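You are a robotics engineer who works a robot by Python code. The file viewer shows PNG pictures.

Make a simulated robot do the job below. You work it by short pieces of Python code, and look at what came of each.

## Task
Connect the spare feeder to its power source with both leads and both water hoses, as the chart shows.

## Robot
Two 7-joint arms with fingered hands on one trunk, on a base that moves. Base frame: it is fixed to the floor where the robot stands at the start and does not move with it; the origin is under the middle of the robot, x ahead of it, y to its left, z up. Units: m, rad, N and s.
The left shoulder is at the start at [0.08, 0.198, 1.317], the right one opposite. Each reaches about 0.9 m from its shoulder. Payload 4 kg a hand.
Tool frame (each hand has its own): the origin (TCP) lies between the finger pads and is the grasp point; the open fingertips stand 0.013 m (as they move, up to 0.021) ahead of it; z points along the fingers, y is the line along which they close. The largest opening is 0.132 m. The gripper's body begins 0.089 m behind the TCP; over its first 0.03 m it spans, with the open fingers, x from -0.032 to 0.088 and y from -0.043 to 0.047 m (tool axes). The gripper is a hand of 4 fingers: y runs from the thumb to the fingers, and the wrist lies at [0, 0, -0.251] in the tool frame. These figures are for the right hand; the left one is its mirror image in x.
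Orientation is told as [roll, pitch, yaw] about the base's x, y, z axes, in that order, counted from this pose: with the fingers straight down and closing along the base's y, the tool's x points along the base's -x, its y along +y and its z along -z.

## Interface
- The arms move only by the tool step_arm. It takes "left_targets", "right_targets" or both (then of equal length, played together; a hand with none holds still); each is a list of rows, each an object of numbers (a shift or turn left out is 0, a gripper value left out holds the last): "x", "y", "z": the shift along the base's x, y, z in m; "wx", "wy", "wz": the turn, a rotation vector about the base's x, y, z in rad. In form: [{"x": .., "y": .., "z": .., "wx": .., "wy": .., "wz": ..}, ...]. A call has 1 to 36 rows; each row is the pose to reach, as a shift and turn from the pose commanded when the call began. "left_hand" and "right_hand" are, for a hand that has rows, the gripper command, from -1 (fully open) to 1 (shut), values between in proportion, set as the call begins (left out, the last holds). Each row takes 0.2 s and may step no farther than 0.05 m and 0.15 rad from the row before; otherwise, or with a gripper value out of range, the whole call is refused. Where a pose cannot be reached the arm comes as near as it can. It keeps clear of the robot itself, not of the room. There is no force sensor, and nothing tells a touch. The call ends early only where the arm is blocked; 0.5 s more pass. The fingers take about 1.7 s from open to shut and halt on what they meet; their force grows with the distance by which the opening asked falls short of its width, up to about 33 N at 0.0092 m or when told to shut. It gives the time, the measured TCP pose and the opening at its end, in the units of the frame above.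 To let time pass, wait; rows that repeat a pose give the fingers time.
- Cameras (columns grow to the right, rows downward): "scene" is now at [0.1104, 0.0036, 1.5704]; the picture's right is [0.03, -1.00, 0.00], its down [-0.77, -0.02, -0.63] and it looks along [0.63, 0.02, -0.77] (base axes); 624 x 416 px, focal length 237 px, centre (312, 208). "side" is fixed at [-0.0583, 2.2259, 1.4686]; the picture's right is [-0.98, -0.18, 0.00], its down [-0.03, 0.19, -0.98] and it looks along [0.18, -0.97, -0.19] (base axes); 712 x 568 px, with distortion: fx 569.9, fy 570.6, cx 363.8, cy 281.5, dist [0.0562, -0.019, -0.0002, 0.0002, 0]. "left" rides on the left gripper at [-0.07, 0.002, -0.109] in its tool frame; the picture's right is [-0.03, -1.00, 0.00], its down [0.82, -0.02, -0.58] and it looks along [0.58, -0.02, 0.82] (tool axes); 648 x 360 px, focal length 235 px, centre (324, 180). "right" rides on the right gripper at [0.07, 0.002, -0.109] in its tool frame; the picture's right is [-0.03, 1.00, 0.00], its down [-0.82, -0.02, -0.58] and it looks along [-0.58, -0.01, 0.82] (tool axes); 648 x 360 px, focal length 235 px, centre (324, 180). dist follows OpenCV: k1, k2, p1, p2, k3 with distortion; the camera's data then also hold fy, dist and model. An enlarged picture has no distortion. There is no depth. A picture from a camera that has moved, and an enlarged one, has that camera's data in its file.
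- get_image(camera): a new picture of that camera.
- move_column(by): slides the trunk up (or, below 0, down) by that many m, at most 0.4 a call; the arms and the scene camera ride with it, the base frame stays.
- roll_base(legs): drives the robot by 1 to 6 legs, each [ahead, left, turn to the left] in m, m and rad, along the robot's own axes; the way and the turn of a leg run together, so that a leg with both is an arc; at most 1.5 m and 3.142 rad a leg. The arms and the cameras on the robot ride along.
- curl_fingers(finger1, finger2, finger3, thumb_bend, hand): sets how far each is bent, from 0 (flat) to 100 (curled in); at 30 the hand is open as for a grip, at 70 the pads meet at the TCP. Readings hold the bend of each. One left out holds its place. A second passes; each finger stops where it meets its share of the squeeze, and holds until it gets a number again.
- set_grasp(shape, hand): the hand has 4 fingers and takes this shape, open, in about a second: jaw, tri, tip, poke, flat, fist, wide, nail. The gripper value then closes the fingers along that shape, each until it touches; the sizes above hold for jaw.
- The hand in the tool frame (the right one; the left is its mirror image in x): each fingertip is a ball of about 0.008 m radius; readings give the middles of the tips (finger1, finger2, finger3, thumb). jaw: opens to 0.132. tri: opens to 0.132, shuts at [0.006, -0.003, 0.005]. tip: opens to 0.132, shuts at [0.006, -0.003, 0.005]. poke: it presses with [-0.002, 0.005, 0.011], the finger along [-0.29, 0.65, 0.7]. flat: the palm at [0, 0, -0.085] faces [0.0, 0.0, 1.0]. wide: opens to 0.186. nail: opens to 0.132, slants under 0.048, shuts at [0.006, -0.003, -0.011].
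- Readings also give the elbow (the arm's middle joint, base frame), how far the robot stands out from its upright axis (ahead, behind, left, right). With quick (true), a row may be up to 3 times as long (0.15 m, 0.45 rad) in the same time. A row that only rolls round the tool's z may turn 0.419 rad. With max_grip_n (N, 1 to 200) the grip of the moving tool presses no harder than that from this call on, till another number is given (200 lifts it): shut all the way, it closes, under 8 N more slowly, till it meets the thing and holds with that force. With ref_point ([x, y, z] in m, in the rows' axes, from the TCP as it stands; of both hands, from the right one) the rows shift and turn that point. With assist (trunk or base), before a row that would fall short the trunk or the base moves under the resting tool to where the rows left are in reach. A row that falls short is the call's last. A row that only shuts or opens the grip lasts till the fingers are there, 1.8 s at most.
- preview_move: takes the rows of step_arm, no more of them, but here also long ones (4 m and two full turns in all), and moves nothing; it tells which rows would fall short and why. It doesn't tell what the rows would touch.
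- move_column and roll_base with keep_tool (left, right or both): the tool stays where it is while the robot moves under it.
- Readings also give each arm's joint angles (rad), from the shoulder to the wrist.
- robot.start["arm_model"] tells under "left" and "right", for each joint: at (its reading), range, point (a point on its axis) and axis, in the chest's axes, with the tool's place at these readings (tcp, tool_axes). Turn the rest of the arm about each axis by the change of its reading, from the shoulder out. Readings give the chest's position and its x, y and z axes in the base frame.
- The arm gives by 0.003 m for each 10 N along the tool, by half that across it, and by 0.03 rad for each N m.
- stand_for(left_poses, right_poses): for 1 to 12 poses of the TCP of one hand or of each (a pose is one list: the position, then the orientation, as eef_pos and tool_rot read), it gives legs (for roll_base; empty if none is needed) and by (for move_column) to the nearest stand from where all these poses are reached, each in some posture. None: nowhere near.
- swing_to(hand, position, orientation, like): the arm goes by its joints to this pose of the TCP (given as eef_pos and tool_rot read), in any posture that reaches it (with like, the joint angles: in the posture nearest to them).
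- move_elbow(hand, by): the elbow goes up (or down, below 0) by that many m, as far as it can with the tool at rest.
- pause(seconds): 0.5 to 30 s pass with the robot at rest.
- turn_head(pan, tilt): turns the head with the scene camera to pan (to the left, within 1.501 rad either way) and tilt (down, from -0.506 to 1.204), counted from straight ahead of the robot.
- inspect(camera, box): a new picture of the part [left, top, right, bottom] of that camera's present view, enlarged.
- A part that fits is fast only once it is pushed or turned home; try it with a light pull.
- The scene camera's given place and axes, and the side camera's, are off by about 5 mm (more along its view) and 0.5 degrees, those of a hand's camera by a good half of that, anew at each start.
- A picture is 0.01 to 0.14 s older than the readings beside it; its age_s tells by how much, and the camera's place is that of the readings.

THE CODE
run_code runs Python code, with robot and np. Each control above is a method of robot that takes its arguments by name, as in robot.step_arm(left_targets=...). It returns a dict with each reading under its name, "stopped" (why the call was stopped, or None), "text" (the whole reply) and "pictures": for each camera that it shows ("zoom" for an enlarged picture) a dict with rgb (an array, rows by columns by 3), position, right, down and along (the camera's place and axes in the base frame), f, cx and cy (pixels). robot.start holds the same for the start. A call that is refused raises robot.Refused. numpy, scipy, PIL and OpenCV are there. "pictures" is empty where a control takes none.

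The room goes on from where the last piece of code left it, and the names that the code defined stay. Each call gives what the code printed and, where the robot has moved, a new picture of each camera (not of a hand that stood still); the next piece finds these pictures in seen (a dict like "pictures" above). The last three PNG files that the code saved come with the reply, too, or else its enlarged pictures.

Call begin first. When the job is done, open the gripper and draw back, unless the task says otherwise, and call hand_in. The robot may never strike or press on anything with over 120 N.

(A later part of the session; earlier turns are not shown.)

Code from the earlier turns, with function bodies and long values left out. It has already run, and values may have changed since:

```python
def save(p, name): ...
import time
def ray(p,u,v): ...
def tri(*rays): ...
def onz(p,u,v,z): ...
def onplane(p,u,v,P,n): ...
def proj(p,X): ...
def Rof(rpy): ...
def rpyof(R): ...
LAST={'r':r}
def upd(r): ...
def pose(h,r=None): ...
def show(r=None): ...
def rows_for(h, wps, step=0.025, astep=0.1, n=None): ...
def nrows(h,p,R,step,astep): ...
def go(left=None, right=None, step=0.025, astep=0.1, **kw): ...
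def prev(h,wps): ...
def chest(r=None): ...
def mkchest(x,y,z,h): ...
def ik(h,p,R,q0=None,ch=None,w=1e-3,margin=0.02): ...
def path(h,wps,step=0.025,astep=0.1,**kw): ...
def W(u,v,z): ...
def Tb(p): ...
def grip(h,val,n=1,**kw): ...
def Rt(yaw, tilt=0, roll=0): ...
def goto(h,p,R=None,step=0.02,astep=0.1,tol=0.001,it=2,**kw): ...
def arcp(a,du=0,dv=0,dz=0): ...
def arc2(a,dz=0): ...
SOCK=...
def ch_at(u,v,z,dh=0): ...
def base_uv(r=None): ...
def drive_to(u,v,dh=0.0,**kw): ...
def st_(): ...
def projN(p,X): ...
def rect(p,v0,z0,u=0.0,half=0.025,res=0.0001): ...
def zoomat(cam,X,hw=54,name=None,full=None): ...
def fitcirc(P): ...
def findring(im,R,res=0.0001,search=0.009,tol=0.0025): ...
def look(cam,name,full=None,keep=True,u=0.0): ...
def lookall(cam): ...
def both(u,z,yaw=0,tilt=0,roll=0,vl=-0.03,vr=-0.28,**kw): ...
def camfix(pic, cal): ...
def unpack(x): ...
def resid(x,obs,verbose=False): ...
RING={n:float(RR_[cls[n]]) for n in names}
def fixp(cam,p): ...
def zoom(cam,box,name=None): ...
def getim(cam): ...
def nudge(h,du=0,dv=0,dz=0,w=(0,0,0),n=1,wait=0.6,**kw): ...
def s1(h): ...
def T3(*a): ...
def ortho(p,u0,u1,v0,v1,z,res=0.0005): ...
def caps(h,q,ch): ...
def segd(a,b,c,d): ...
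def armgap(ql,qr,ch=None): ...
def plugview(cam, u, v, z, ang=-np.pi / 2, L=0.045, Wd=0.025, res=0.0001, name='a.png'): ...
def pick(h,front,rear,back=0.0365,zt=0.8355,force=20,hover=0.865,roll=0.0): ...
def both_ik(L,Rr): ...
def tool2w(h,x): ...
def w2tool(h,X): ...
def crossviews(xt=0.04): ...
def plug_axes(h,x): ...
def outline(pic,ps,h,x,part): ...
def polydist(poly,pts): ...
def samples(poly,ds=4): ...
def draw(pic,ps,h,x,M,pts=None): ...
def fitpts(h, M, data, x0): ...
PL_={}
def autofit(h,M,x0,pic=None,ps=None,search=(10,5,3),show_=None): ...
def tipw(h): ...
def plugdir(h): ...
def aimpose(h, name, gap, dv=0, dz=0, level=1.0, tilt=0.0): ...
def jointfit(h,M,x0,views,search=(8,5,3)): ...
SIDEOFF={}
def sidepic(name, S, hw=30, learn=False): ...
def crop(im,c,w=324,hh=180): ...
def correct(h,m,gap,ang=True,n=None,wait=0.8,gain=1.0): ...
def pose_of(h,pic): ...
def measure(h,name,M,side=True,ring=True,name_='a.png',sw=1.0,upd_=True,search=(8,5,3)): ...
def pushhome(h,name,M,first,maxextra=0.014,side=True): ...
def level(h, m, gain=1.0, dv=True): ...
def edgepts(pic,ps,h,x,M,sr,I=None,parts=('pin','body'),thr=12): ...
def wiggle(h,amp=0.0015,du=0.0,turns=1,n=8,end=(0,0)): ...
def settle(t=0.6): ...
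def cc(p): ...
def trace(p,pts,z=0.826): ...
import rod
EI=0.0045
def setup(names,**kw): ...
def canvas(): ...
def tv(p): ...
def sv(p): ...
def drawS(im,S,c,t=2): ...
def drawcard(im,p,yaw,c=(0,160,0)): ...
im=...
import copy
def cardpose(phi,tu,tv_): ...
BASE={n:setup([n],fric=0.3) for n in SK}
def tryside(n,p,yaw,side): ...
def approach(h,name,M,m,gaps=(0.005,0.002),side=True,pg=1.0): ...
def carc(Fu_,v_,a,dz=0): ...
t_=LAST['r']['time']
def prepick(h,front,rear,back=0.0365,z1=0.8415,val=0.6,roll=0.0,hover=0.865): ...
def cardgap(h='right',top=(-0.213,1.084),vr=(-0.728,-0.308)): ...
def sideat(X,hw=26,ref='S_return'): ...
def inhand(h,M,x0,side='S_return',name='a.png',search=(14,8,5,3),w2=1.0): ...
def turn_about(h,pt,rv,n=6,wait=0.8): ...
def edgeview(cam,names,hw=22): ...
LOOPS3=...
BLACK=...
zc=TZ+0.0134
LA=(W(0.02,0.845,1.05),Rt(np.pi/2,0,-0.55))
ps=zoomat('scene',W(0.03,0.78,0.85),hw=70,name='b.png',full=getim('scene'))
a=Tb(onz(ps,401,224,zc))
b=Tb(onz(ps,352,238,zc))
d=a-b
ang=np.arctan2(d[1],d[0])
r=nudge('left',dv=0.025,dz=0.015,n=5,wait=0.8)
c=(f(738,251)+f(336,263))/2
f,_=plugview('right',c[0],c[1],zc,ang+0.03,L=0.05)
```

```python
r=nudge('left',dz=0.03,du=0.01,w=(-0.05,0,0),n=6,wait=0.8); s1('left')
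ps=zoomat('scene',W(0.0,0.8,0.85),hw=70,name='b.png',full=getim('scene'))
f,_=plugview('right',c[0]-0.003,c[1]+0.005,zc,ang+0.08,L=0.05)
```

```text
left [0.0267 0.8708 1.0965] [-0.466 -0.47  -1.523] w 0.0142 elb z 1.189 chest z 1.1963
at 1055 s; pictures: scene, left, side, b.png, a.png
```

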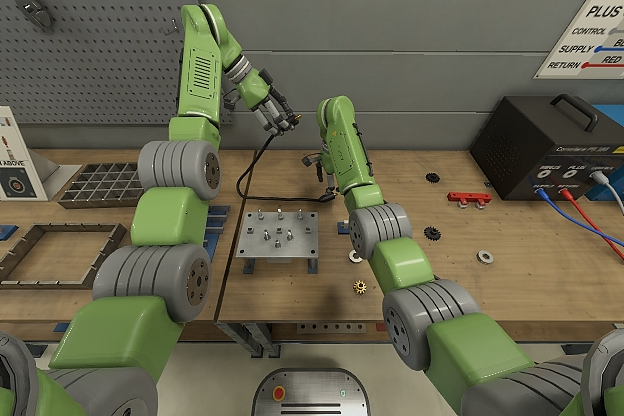

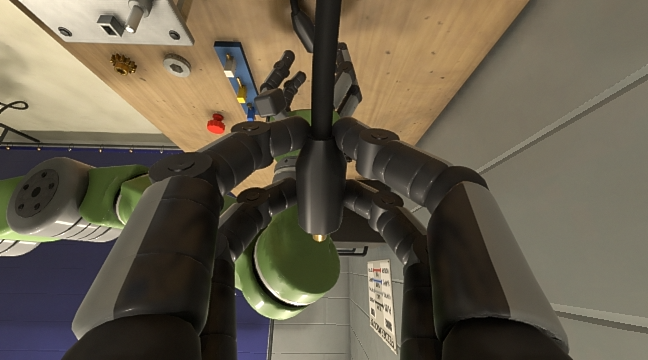

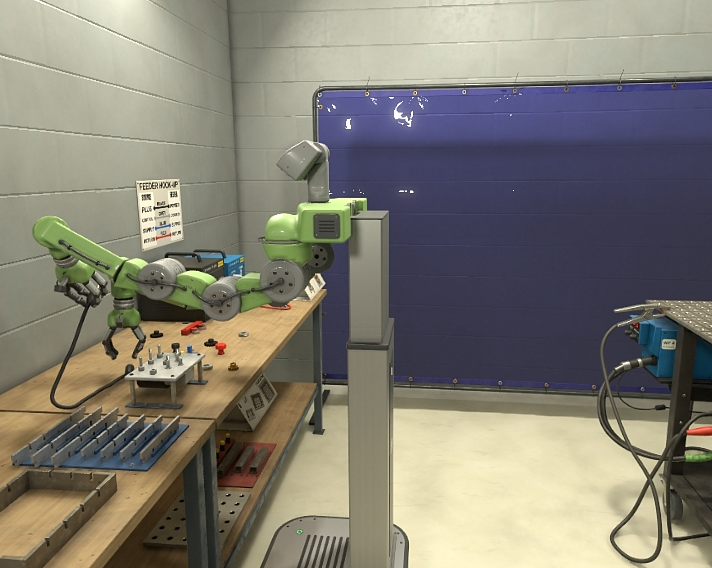

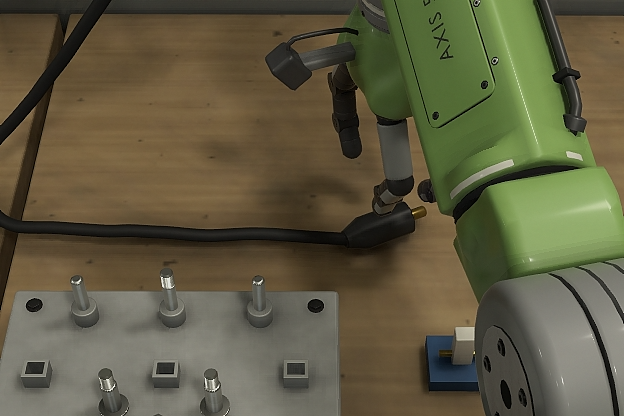

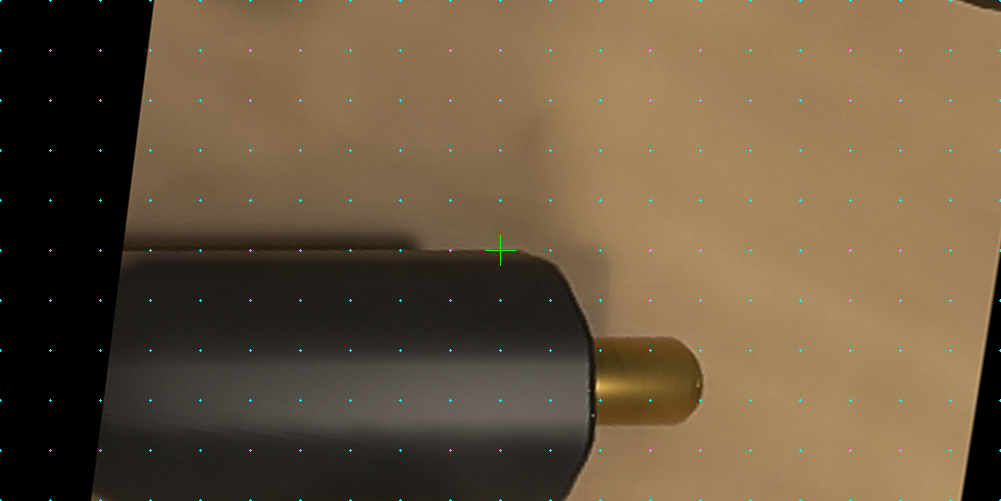

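```python
sc,sd=LOOPS3['scene'],dict(LOOPS3['side'])
d=proj(sd,SIDEOFF['S_return'])-proj(sd,W(0,*SOCK['S_return'])); sd['cx']+=d[0]; sd['cy']+=d[1]
print('scene check',[ (n,np.round(proj(sc,W(0,*SOCK[n])),1)) for n in ('S_plus','F_power')],'seen (157,44),(513,44)')
for n,a,b in (('blue',(320,333),(505,344)),('grey',(315,374),(540,383)),('red',(315,393),(563,385))):
    X,e=tri((sc,*a),(sd,*b)); print(n,Tb(X),e)
print('EI',EI)
import copy,time
t_=time.time()
RES={}
im=canvas(); cols=[(0,0,0),(200,0,0),(0,150,0),(0,0,220),(200,120,0),(150,0,150)]
for k,(tl,tr) in enumerate([(0,0),(0,90),(90,90),(-60,-60),(0,45),(150,150)]):
    m_,d0=BASE['black']; d_=copy.copy(d0)
    rod.glide(m_,d_,{'blackA':(None,(-np.radians(tl),0,0)),'blackB':(None,(np.radians(tr),0,0))},0.8,0.6)
    S=rod.shape(m_,d_,'black'); RES[(tl,tr)]=d_; i=S[:,0].argmin(); print(tl,tr,S[i].round(3),'zmax %.3f zmin %.3f'%(S[:,2].max(),S[:,2].min())); drawS(im,S,cols[k])
drawcard(im,*cardpose(25,-0.035,-0.015)); save(im,'a.png'); print(time.time()-t_)
for n in BASE:
    S=rod.shape(*BASE[n],n); print(n,S[S[:,0].argmin()].round(3))
```

```text
scene check [('S_plus', array([161.9,  39.9])), ('F_power', array([518.1,  41.4]))] seen (157,44),(513,44)
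Traceback (most recent call last):
  File "code197", line 5, in <module>
    X,e=tri((sc,*a),(sd,*b)); print(n,Tb(X),e)
        ~~~^^^^^^^^^^^^^^^^^
  File "code3", line 15, in tri
    for o,d in rays:
        ^^^
ValueError: too many values to unpack (expected 2)
at 1055 s; pictures: none, as the robot has not moved
```

```python
sc=dict(sc); sc['cx']-=5; sc['cy']+=3.3
for n,a,b in (('blue',(320,333),(505,344)),('grey',(315,374),(540,383)),('red',(315,393),(563,385))):
    X,e=tri(ray(sc,*a),ray(sd,*b)); print(n,Tb(X),e)
print('EI',EI)
import copy,time
t_=time.time()
RES={}
im=canvas(); cols=[(0,0,0),(200,0,0),(0,150,0),(0,0,220),(200,120,0),(150,0,150)]
for k,(tl,tr) in enumerate([(0,0),(0,90),(90,90),(-60,-60),(0,45),(150,150)]):
    m_,d0=BASE['black']; d_=copy.copy(d0)
    rod.glide(m_,d_,{'blackA':(None,(-np.radians(tl),0,0)),'blackB':(None,(np.radians(tr),0,0))},0.8,0.6)
    S=rod.shape(m_,d_,'black'); RES[(tl,tr)]=d_; i=S[:,0].argmin(); print(tl,tr,S[i].round(3),'zmax %.3f zmin %.3f'%(S[:,2].max(),S[:,2].min())); drawS(im,S,cols[k])
drawcard(im,*cardpose(25,-0.035,-0.015)); save(im,'a.png'); print(time.time()-t_)
for n in BASE:
    S=rod.shape(*BASE[n],n); print(n,S[S[:,0].argmin()].round(3))
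```

```text
blue [-0.2573 -0.1548  0.8542] [0.0011, 0.0011]
grey [-0.2844 -0.1505  0.8268] [0.002, 0.002]
red [-0.3012 -0.1498  0.8261] [0.0017, 0.0017]
EI 0.0045
0 0 [-0.261 -0.177  0.051] zmax 0.129 zmin 0.051
0 90 [-0.242 -0.156  0.028] zmax 0.129 zmin 0.020
90 90 [-0.222 -0.177  0.005] zmax 0.129 zmin 0.005
-60 -60 [-0.274 -0.177  0.1  ] zmax 0.129 zmin 0.100
0 45 [-0.252 -0.176  0.036] zmax 0.129 zmin 0.035
150 150 [-0.207 -0.178  0.005] zmax 0.129 zmin 0.005
8.587087392807007
red [-0.293 -0.149  0.004]
blue [-0.242 -0.149  0.004]
grey [-0.285 -0.162  0.023]
black [-0.261 -0.177  0.051]
at 1055 s; pictures: a.png
```

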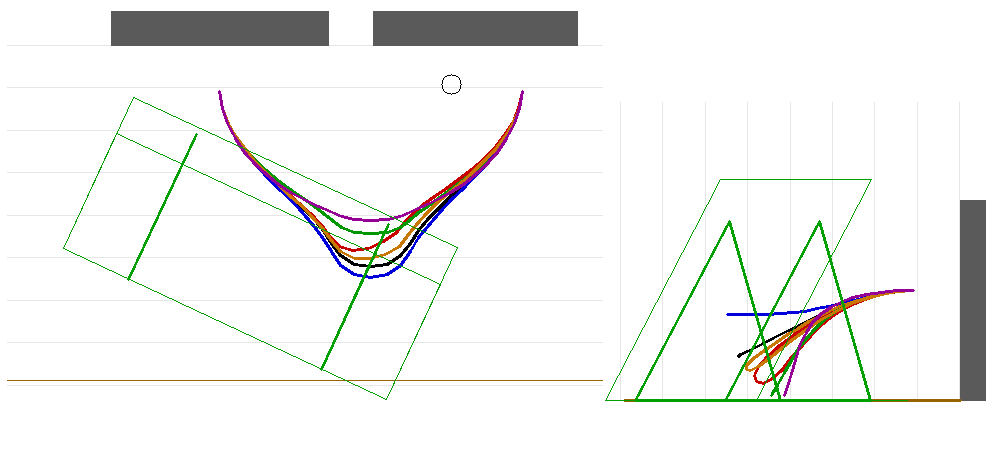

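```python
a=f(520,382); ang=ang+0.08; cc_=a[:2]-0.02*np.array([np.cos(ang),np.sin(ang)]); print(a,cc_)
r=go(right=(W(cc_[0]-0.003,cc_[1]+0.006,0.875),Rt(ang,0.0)),step=0.008); r=settle(0.7); s1('right')
print(armgap(LAST['r']['left_joint angles'],LAST['r']['right_joint angles']))
f,_=plugview('right',cc_[0],cc_[1],zc,ang,L=0.05)
```

```text
[0.01   0.7227 0.8324] [0.0013 0.7407]
right [-0.0016  0.7483  0.8766] [-0.007  0.005 -1.114] w 0.0426 elb z 1.068 chest z 1.1963
[(np.float64(0.04), 'tips', 'fore'), (np.float64(0.049), 'tips', 'wrist'), (np.float64(0.057), 'f1', 'fore')]
at 1057 s; pictures: scene, right, side, a.png
```

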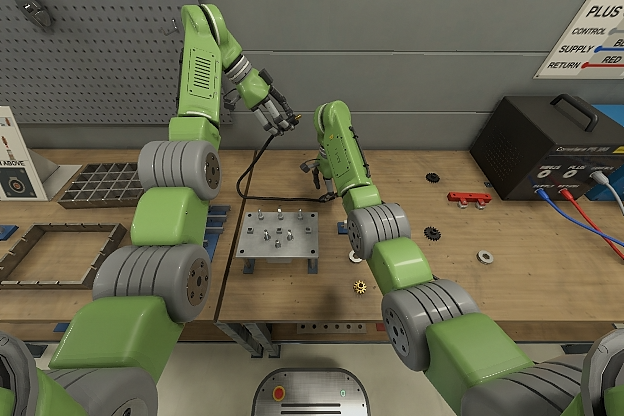

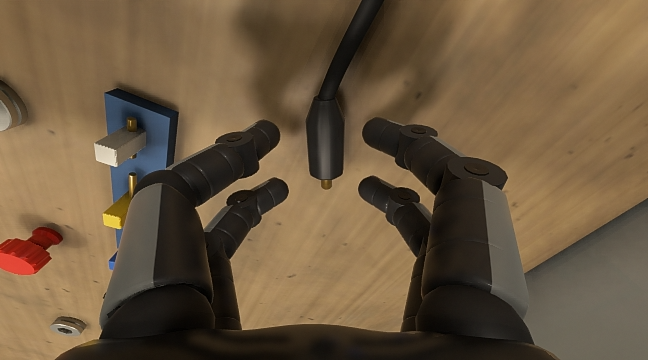

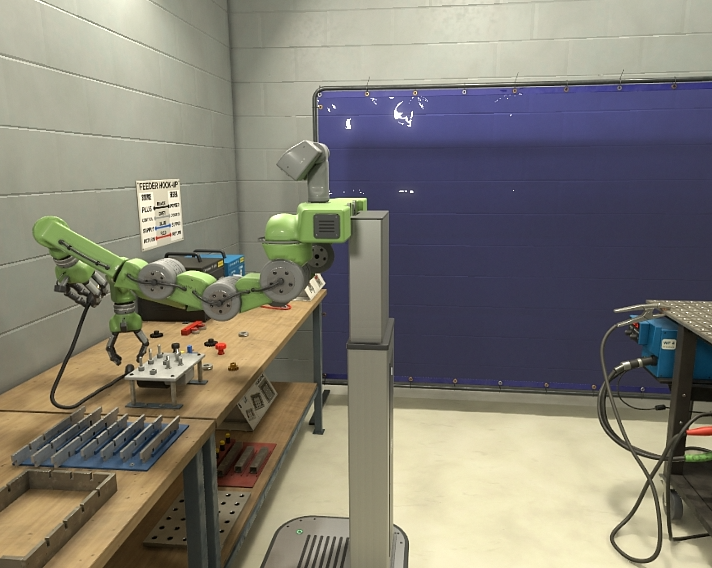

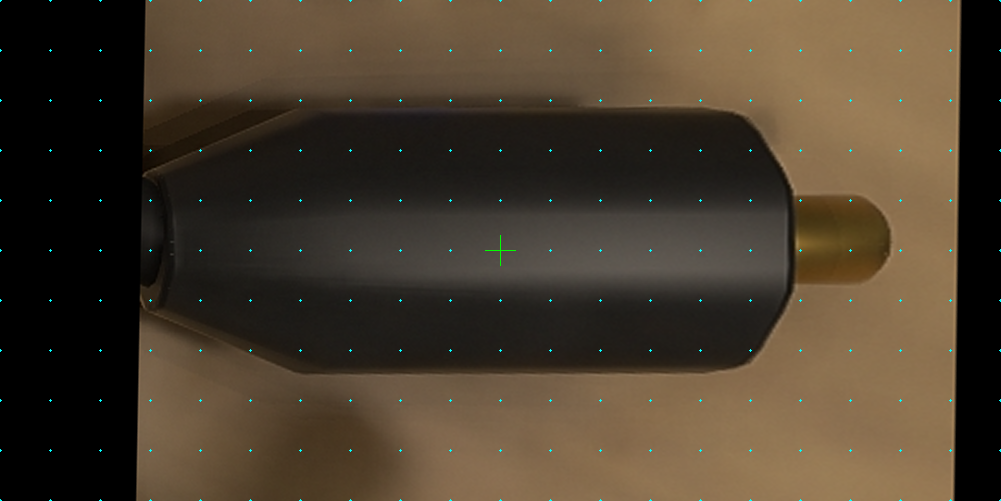

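```python
cR,RRp=prepick('right',f(715,240),f(302,240),back=0.038,z1=0.845,val=0.455,roll=0.0,hover=0.868)
print(armgap(LAST['r']['left_joint angles'],LAST['r']['right_joint angles']))
z=Tb(pose('right')[0])[2]
r=nudge('right',dz=0.8372-z,n=3,wait=0.7); s1('right')
x=inhand('right',BLACK,np.array([-0.054,0,0.005,0,0.0]),side=None,name='b.png',search=(8,5,3))
```

```text
grasp at [-0.005  0.756] ang -1.121
right [-0.0051  0.7568  0.8443] [ 0.004  0.001 -1.125] w 0.0359 elb z 1.048 chest z 1.1963
[[0.0178, 0.0258, 0.0042], [-0.0178, 0.0252, 0.005], [-0.018, -0.0247, 0.0046], [0.0176, -0.0261, 0.0043]]
[(np.float64(0.034), 'tips', 'fore'), (np.float64(0.044), 'tips', 'wrist'), (np.float64(0.052), 'f1', 'fore')]
right [-0.0052  0.7558  0.837 ] [ 0.006  0.006 -1.125] w 0.0359 elb z 1.048 chest z 1.1963
right plug [-0.0537  0.      0.0067  0.0082 -0.0148] axis z at front pinch 0.0072 y -0.0003
at 1063 s; pictures: scene, right, side, a.png, b.png
```

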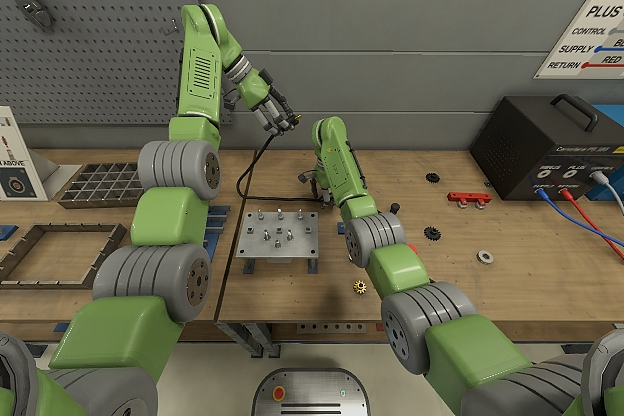

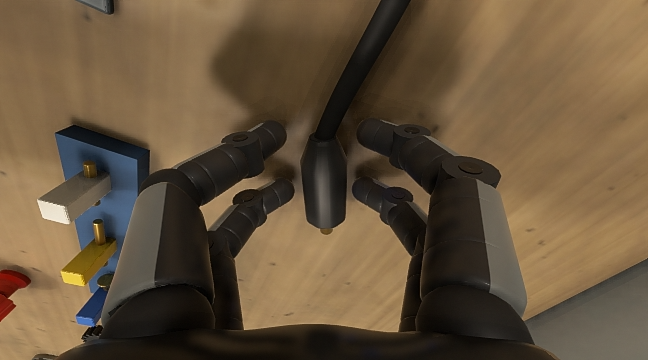

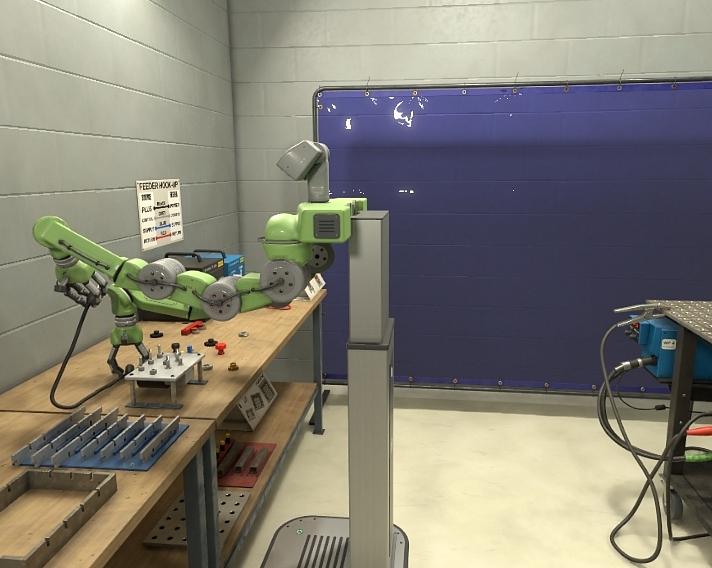

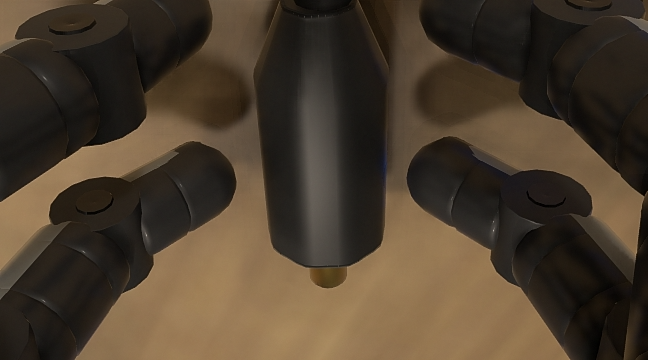

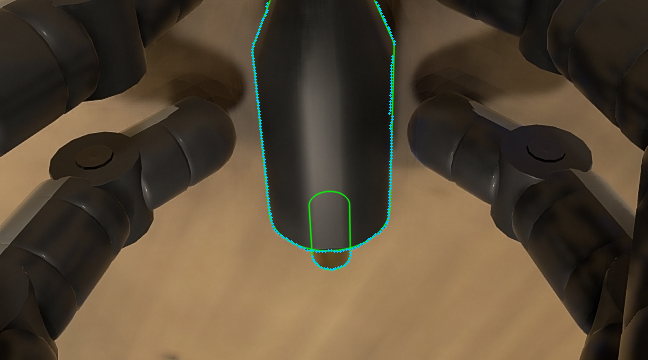

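```python
r=nudge('right',dz=-0.002,n=1,wait=0.6); s1('right')
r=grip('right',1.0,max_grip_n=16); r=settle(0.8); s1('right'); print(r['right_fingertips'])
r=nudge('right',dz=0.018,dv=-0.012,du=0.003,n=5,wait=0.8); s1('right'); print(r['right_fingertips'])
x=inhand('right',BLACK,np.array([-0.054,0,0.005,0,0.0]),side=None,name='a.png',search=(8,5,3)); PL_['right']=x
r=go(right=(W(0.0,0.66,0.93),Rt(-1.45)),step=0.008,astep=0.04); r=settle(0.6); st_(); print(r['right_fingertips'])
zoomat('side',W(0.0,0.85,0.93),hw=80,name='b.png');
```

```text
right [-0.0047  0.7554  0.835 ] [ 0.006  0.006 -1.125] w 0.0359 elb z 1.045 chest z 1.1963
right [-0.0046  0.7553  0.8347] [ 0.004  0.007 -1.125] w 0.0145 elb z 1.045 chest z 1.1963
[[0.0184, 0.0121, 0.0045], [-0.0178, 0.0183, 0.0049], [-0.0179, -0.0171, 0.0049], [0.0181, -0.0124, 0.0046]]
right [-0.0009  0.7448  0.854 ] [ 0.006  0.006 -1.125] w 0.0145 elb z 1.053 chest z 1.1963
[[0.0184, 0.0121, 0.0045], [-0.0178, 0.0183, 0.0049], [-0.0179, -0.0171, 0.0049], [0.0181, -0.0124, 0.0046]]
right plug [-0.0531 -0.0012  0.0029  0.0038 -0.0005] axis z at front pinch 0.0029 y -0.0013
left uvz [0.0268 0.8704 1.0968] rotvec(u,v,z) [-0.466 -0.471 -1.523] w 0.0142 q [0.023, 1.218, 0.435, 0.429, 2.702, 2.651, -0.826] elbow [-0.264  1.003  1.189]
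right uvz [0.001  0.6602 0.9287] rotvec(u,v,z) [-0.003 -0.003 -1.448] w 0.0149 q [-0.099, 0.784, 0.623, 0.599, 2.014, 2.669, 1.998] elbow [-0.296  0.631  1.086]
base [-0.667  0.797  0.001] chest z 1.1963 t 1072.8
[[0.0184, 0.0121, 0.0045], [-0.0178, 0.0183, 0.0049], [-0.0179, -0.0171, 0.0049], [0.0181, -0.0124, 0.0046]]
at 1073 s; pictures: scene, right, side, a.png, b.png
```

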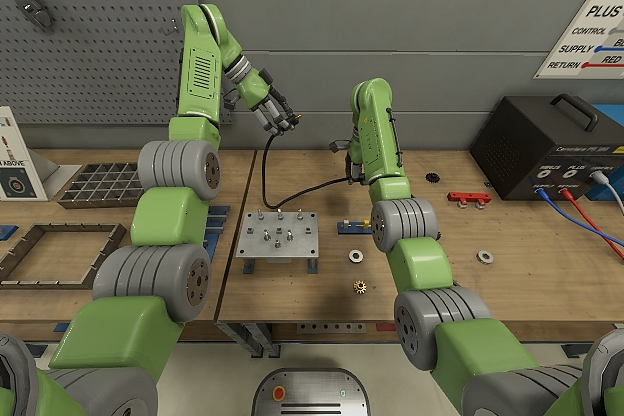

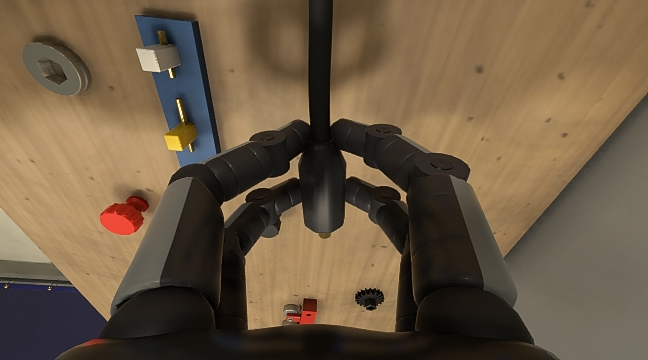

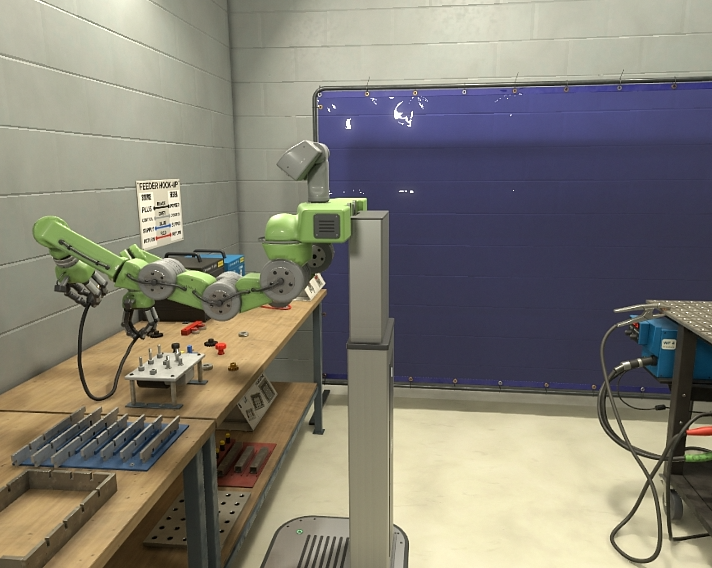

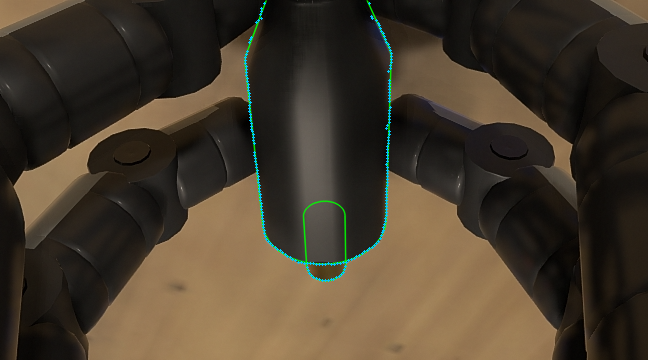

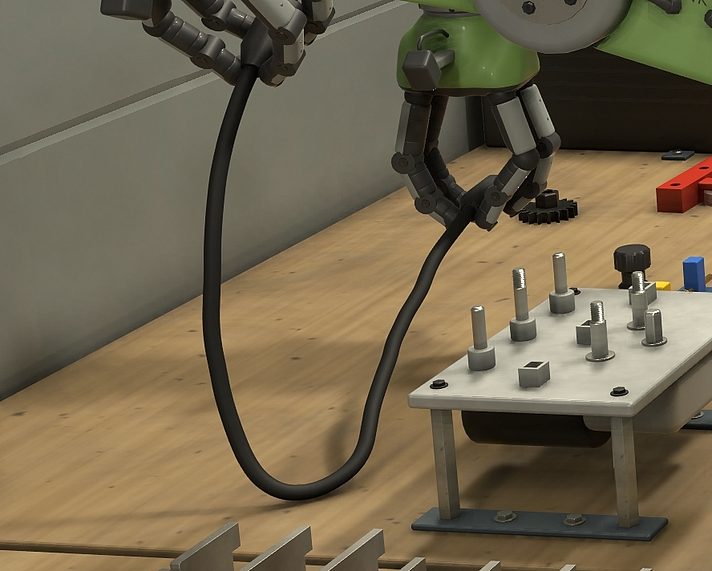

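```python
r=go(right=(W(0.0,0.62,0.98),Rt(-1.55)),left=(W(0.02,0.85,1.07),Rt(np.pi/2,0,-0.5)),step=0.01,astep=0.04); r=settle(0.5)
r=upd(robot.move_column(by=0.2)); r=settle(0.6); st_()
r=drive_to(-0.672,0.60)
Lt=(W(-0.07,0.73,1.17),Rt(np.pi)); Rr=(W(-0.07,0.41,1.17),Rt(0))
r=go(left=Lt,right=Rr,step=0.01,astep=0.06); r=settle(0.8); st_(); print(r['left_fingertips'],r['right_fingertips'])
zoomat('side',W(-0.12,0.58,1.08),hw=90,name='a.png');
```

```text
right off by [-0.0024 -0.0014 -0.0012] 0.005
left uvz [0.021  0.8499 1.2696] rotvec(u,v,z) [-0.397 -0.395 -1.532] w 0.0142 q [-0.045, 1.084, 0.475, 0.524, 2.602, 2.637, -0.796] elbow [-0.269  0.982  1.375]
right uvz [-0.0017  0.6185  1.1771] rotvec(u,v,z) [-0.001 -0.004 -1.552] w 0.0149 q [-0.028, 0.773, 0.808, 0.426, 2.014, 2.67, 2.028] elbow [-0.298  0.611  1.335]
base [-0.667  0.797  0.001] chest z 1.4182 t 1078.8
base [-0.6715  0.6007  0.    ]
left uvz [-0.0706  0.7307  1.1698] rotvec(u,v,z) [ 0.008  0.003 -0.   ] w 0.0142 q [-0.133, 0.393, 1.269, 0.351, 1.984, 2.7, 0.552] elbow [-0.363  0.768  1.328]
right uvz [-0.0706  0.4082  1.1688] rotvec(u,v,z) [ 0.001  0.001 -0.003] w 0.015 q [-0.01, 0.363, 1.349, 0.274, 2.061, 2.623, 0.501] elbow [-0.369  0.408  1.331]
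base [-0.6715  0.6007  0.    ] chest z 1.4289 t 1089.0
[[-0.0183, 0.0141, 0.0048], [0.0178, 0.018, 0.0056], [0.018, -0.018, 0.0041], [-0.0182, -0.0104, 0.0049]] [[0.0184, 0.0121, 0.0045], [-0.0178, 0.0168, 0.0046], [-0.0177, -0.0168, 0.0046], [0.0181, -0.0108, 0.0036]]
at 1089 s; pictures: scene, right, left, side, a.png
```

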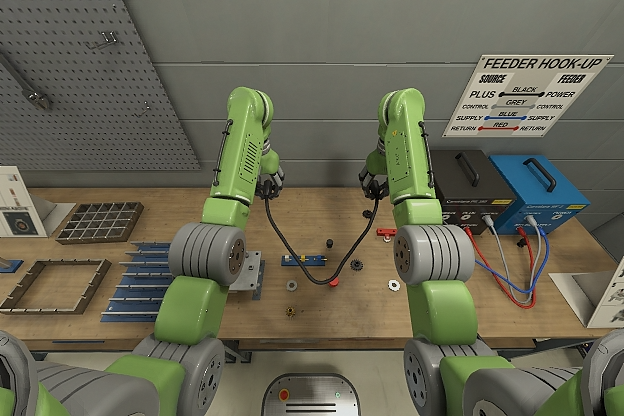

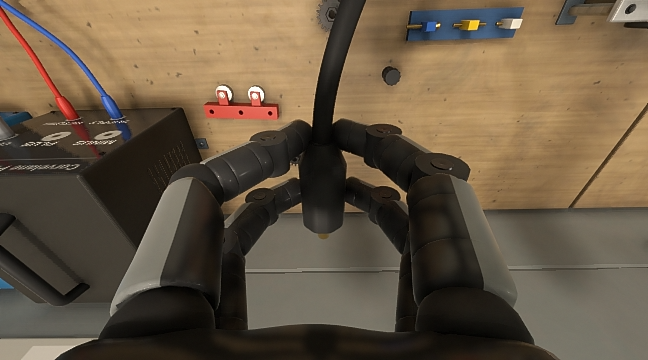

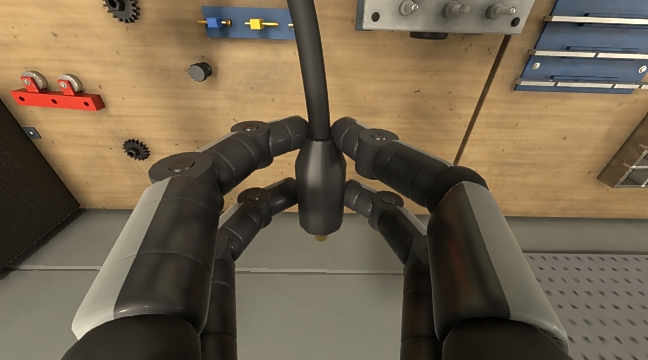

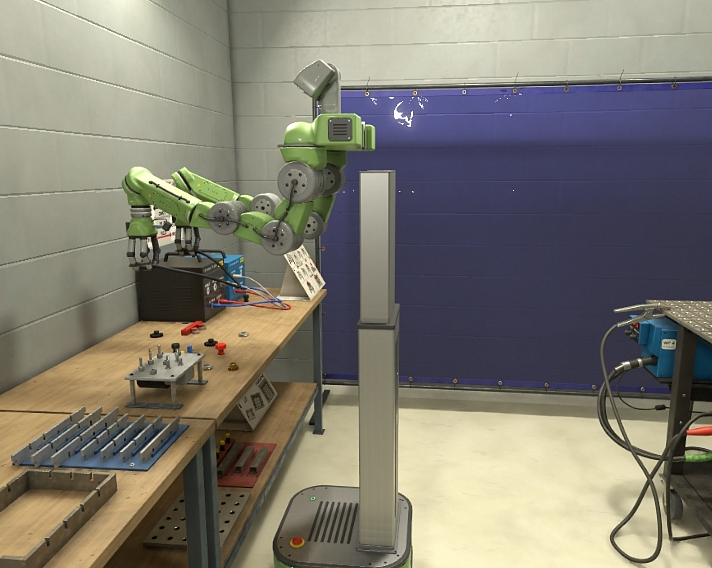

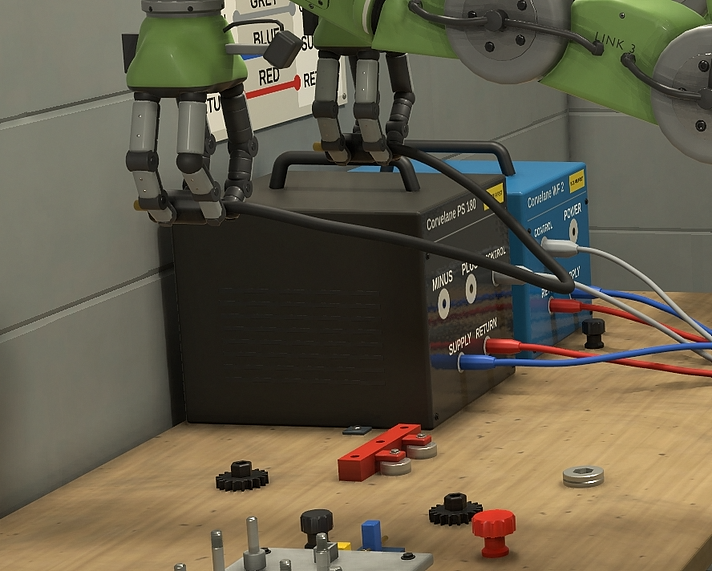

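```python
r=drive_to(-0.674,0.25); r=drive_to(-0.666,-0.11)
r=go(left=(W(-0.074,0.01,1.07),Rt(np.pi)),right=(W(-0.074,-0.325,1.07),Rt(0)),step=0.012); r=settle(0.5)
r=go(left=(W(-0.072,0.001,0.99),Rt(np.pi)),right=(W(-0.072,-0.356,0.99),Rt(0)),step=0.012); r=settle(0.6); st_(); print(cardgap())
zoomat('side',W(-0.15,-0.15,1.0),hw=70,name='a.png');
```

```text
base [-0.6736  0.2498 -0.001 ]
base [-0.6653 -0.1158  0.003 ]
left off by [ 0.0033  0.0007 -0.0003] 0.003
left uvz [-0.0688  0.0013  0.9898] rotvec(u,v,z) [ 0.001 -0.003  0.001] w 0.0143 q [-0.155, 0.269, 0.819, 0.672, 2.375, 2.183, 0.962] elbow [-0.378  0.05   1.224]
right uvz [-0.0707 -0.3561  0.991 ] rotvec(u,v,z) [0.001 0.001 0.004] w 0.015 q [0.086, 0.232, 0.899, 0.609, 2.391, 2.161, 0.73] elbow [-0.381 -0.33   1.23 ]
base [-0.6653 -0.1158  0.003 ] chest z 1.4305 t 1102.5
[(0.062, 'cam'), (0.097, 'fore'), (0.108, 'palm')]
at 1103 s; pictures: scene, right, left, side, a.png
```

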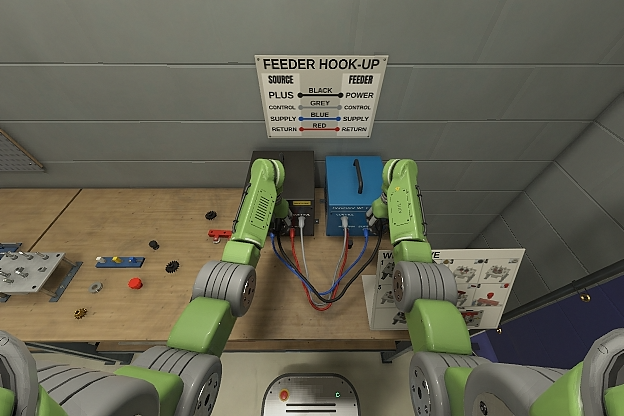

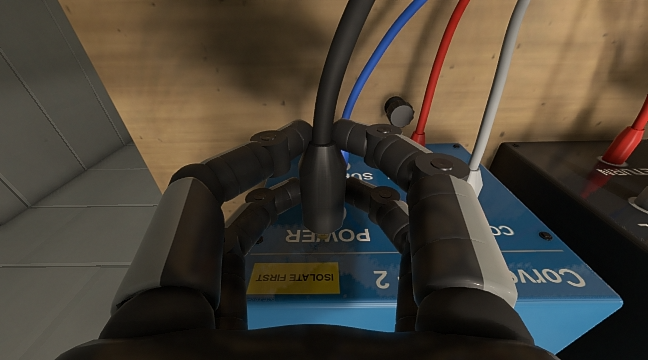

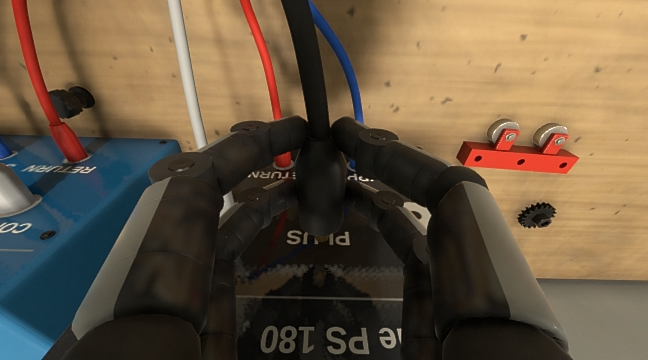

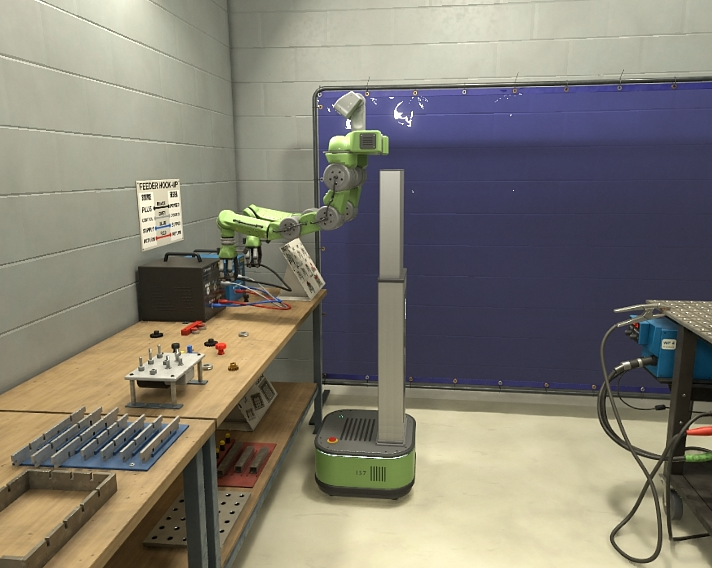

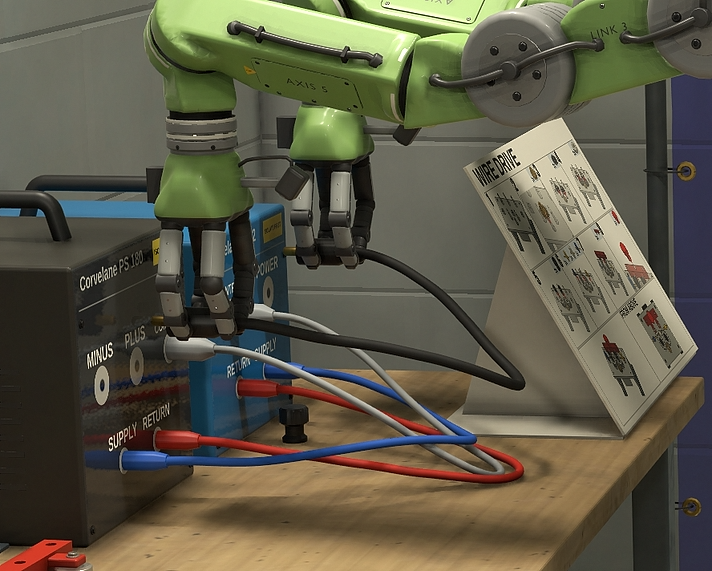

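```python
pl_,Rl=aimpose('left','S_plus',0.014,level=0.0); pr_,Rr_=aimpose('right','F_power',0.014,level=0.0)
r=go(left=(pl_,Rl),right=(pr_,Rr_),step=0.008); r=settle(0.7); st_(); print(RING)
m=measure('left','S_plus',BLACK); print(m)
m2=measure('right','F_power',BLACK,name_='b.png'); print(m2)
```

```text
left off by [-0.0015  0.0006  0.0027] 0.006
left uvz [-0.0689  0.0024  0.9559] rotvec(u,v,z) [0.002 0.005 0.004] w 0.0143 q [-0.155, 0.307, 0.703, 0.667, 2.442, 2.07, 1.028] elbow [-0.373  0.055  1.214]
right uvz [-0.0678 -0.3537  0.9511] rotvec(u,v,z) [0.001 0.003 0.004] w 0.015 q [0.08, 0.271, 0.768, 0.616, 2.466, 2.028, 0.81] elbow [-0.378 -0.329  1.213]
base [-0.6653 -0.1158  0.003 ] chest z 1.4305 t 1104.8
{'S_plus': 0.01671612727747152, 'S_control': 0.014216666349684763, 'S_supply': 0.011659401478768332, 'S_return': 0.011659401478768332, 'F_control': 0.014216666349684763, 'F_return': 0.011659401478768332, 'F_supply': 0.011659401478768332, 'F_power': 0.01671612727747152, 'S_minus': 0.01671612727747152}
side ring (81, np.float64(0.002165626129417817), np.float64(0.9562453364582301))
left S_plus tcp [-0.0694  0.0037  0.9554] socket 0.0018 0.9495 r 0.0167 n 74 | plug [ 0.0527 -0.0006  0.0009 -0.0334 -0.014 ] | tip u -0.0168 dv 0.0024 dz 0.0047 dir v 0.033 z 0.008
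(np.float64(-0.01676874592142189), np.float64(0.0024482044218723112), np.float64(0.0046860163902622265), np.float64(0.03281827917080926), np.float64(0.007964020731804692))
side ring (61, np.float64(-0.3524767931210641), np.float64(0.9572638028447922))
right F_power tcp [-0.0675 -0.3545  0.9497] socket -0.3562 0.9480 r 0.0167 n 78 | plug [-0.0525 -0.002   0.002  -0.0137  0.0354] | tip u -0.0151 dv -0.0002 dz -0.0002 dir v -0.011 z -0.034
(np.float64(-0.015056977510601541), np.float64(-0.0001895945318384773), np.float64(-0.00020348381128665327), np.float64(-0.010508468965221921), np.float64(-0.03410599269304627))
at 1105 s; pictures: scene, right, left, side, a.png, b.png
```

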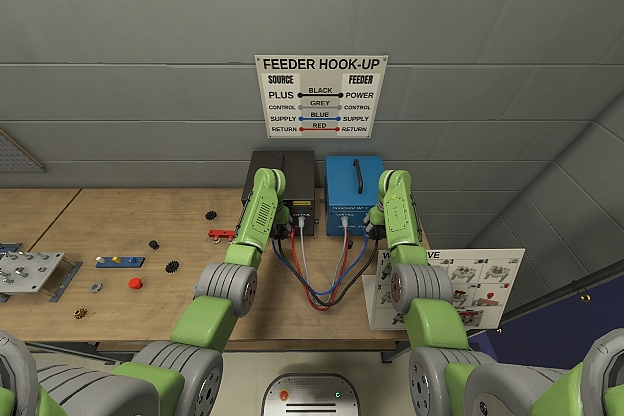

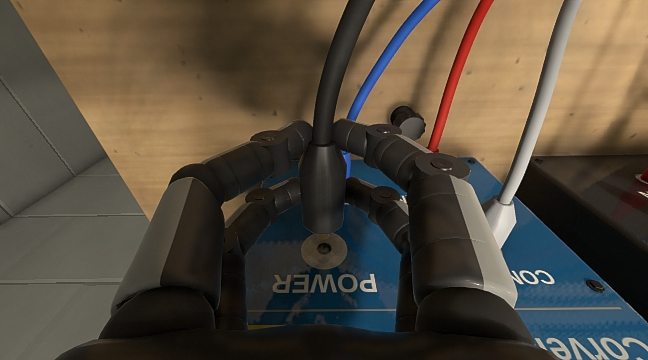

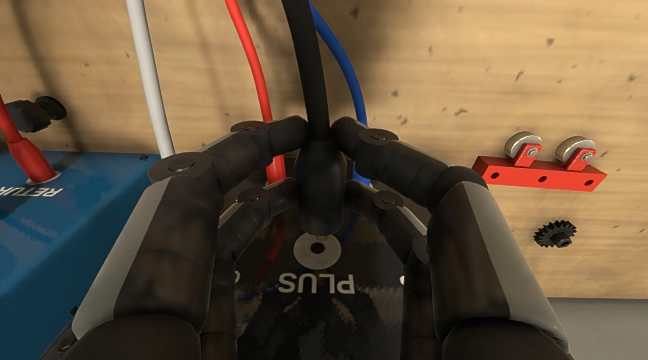

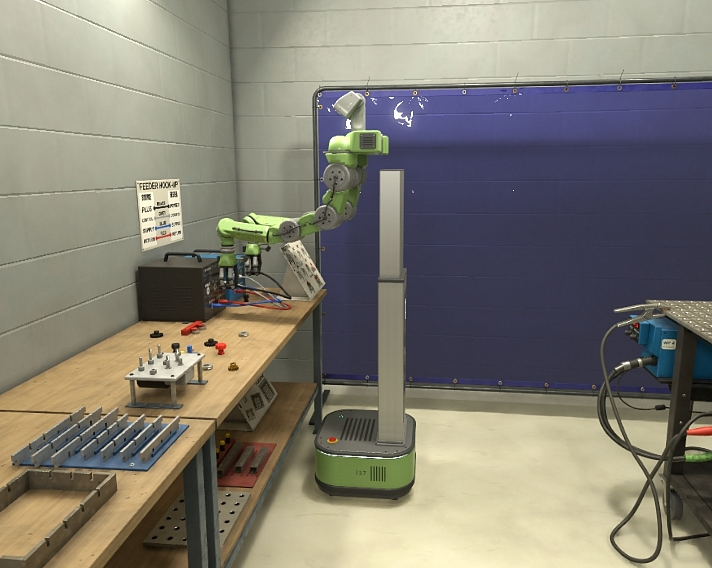

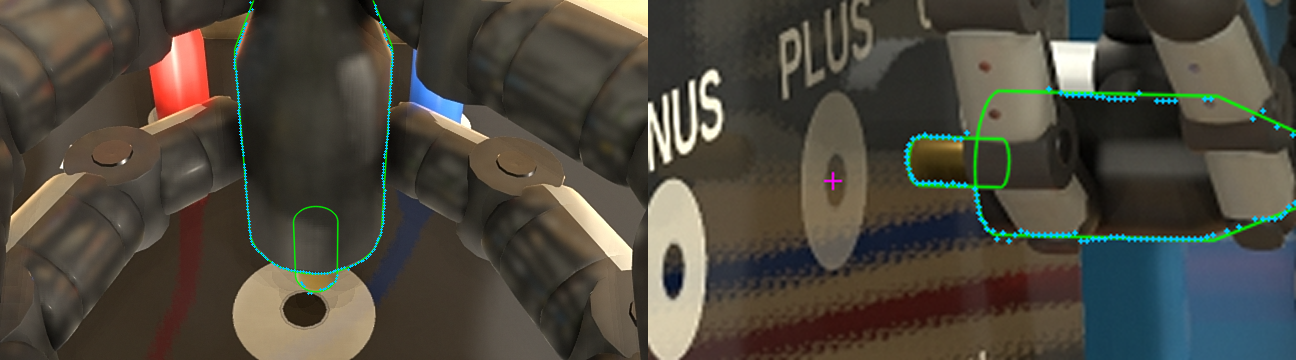

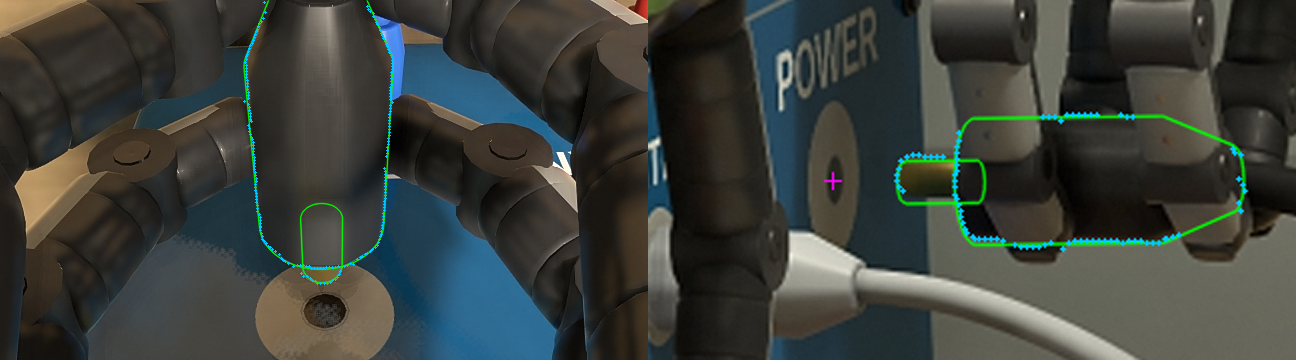

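```python
m=approach('left','S_plus',BLACK,m,gaps=(0.005,0.002),side=True,pg=0.5); print(m)
r=nudge('left',du=0.009,n=5,wait=0.6); s1('left')
m=measure('left','S_plus',BLACK,name_='b.png')
```

```text
left S_plus tcp [-0.0556  0.0018  0.9504] socket 0.0006 0.9513 r 0.0165 n 89 | plug [ 0.0507 -0.0006 -0.0009 -0.0366 -0.0244] | tip u -0.0049 dv 0.0003 dz -0.0005 dir v 0.005 z 0.016
left S_plus tcp [-0.0528  0.0027  0.9513] socket 0.0016 0.9510 r 0.0166 n 88 | plug [ 0.0512 -0.0006 -0.0004 -0.0366 -0.0217] | tip u -0.0016 dv 0.0002 dz 0.0003 dir v 0.007 z 0.013
(np.float64(-0.0015921921872923378), np.float64(0.00020124714022297786), np.float64(0.00025911802508538084), np.float64(0.006931287073993444), np.float64(0.013231583791655576))
left [-0.0474  0.0011  0.9506] [ 0.     0.01  -0.026] w 0.0143 elb z 1.224 chest z 1.4307
left S_plus tcp [-0.0468  0.0006  0.9495] socket -0.0001 0.9494 r 0.0166 n 80 | plug [ 0.0529 -0.001   0.0018 -0.0401  0.0207] | tip u 0.0061 dv -0.0000 dz -0.0022 dir v 0.009 z -0.030
at 1111 s; pictures: scene, left, side, a.png, b.png
```

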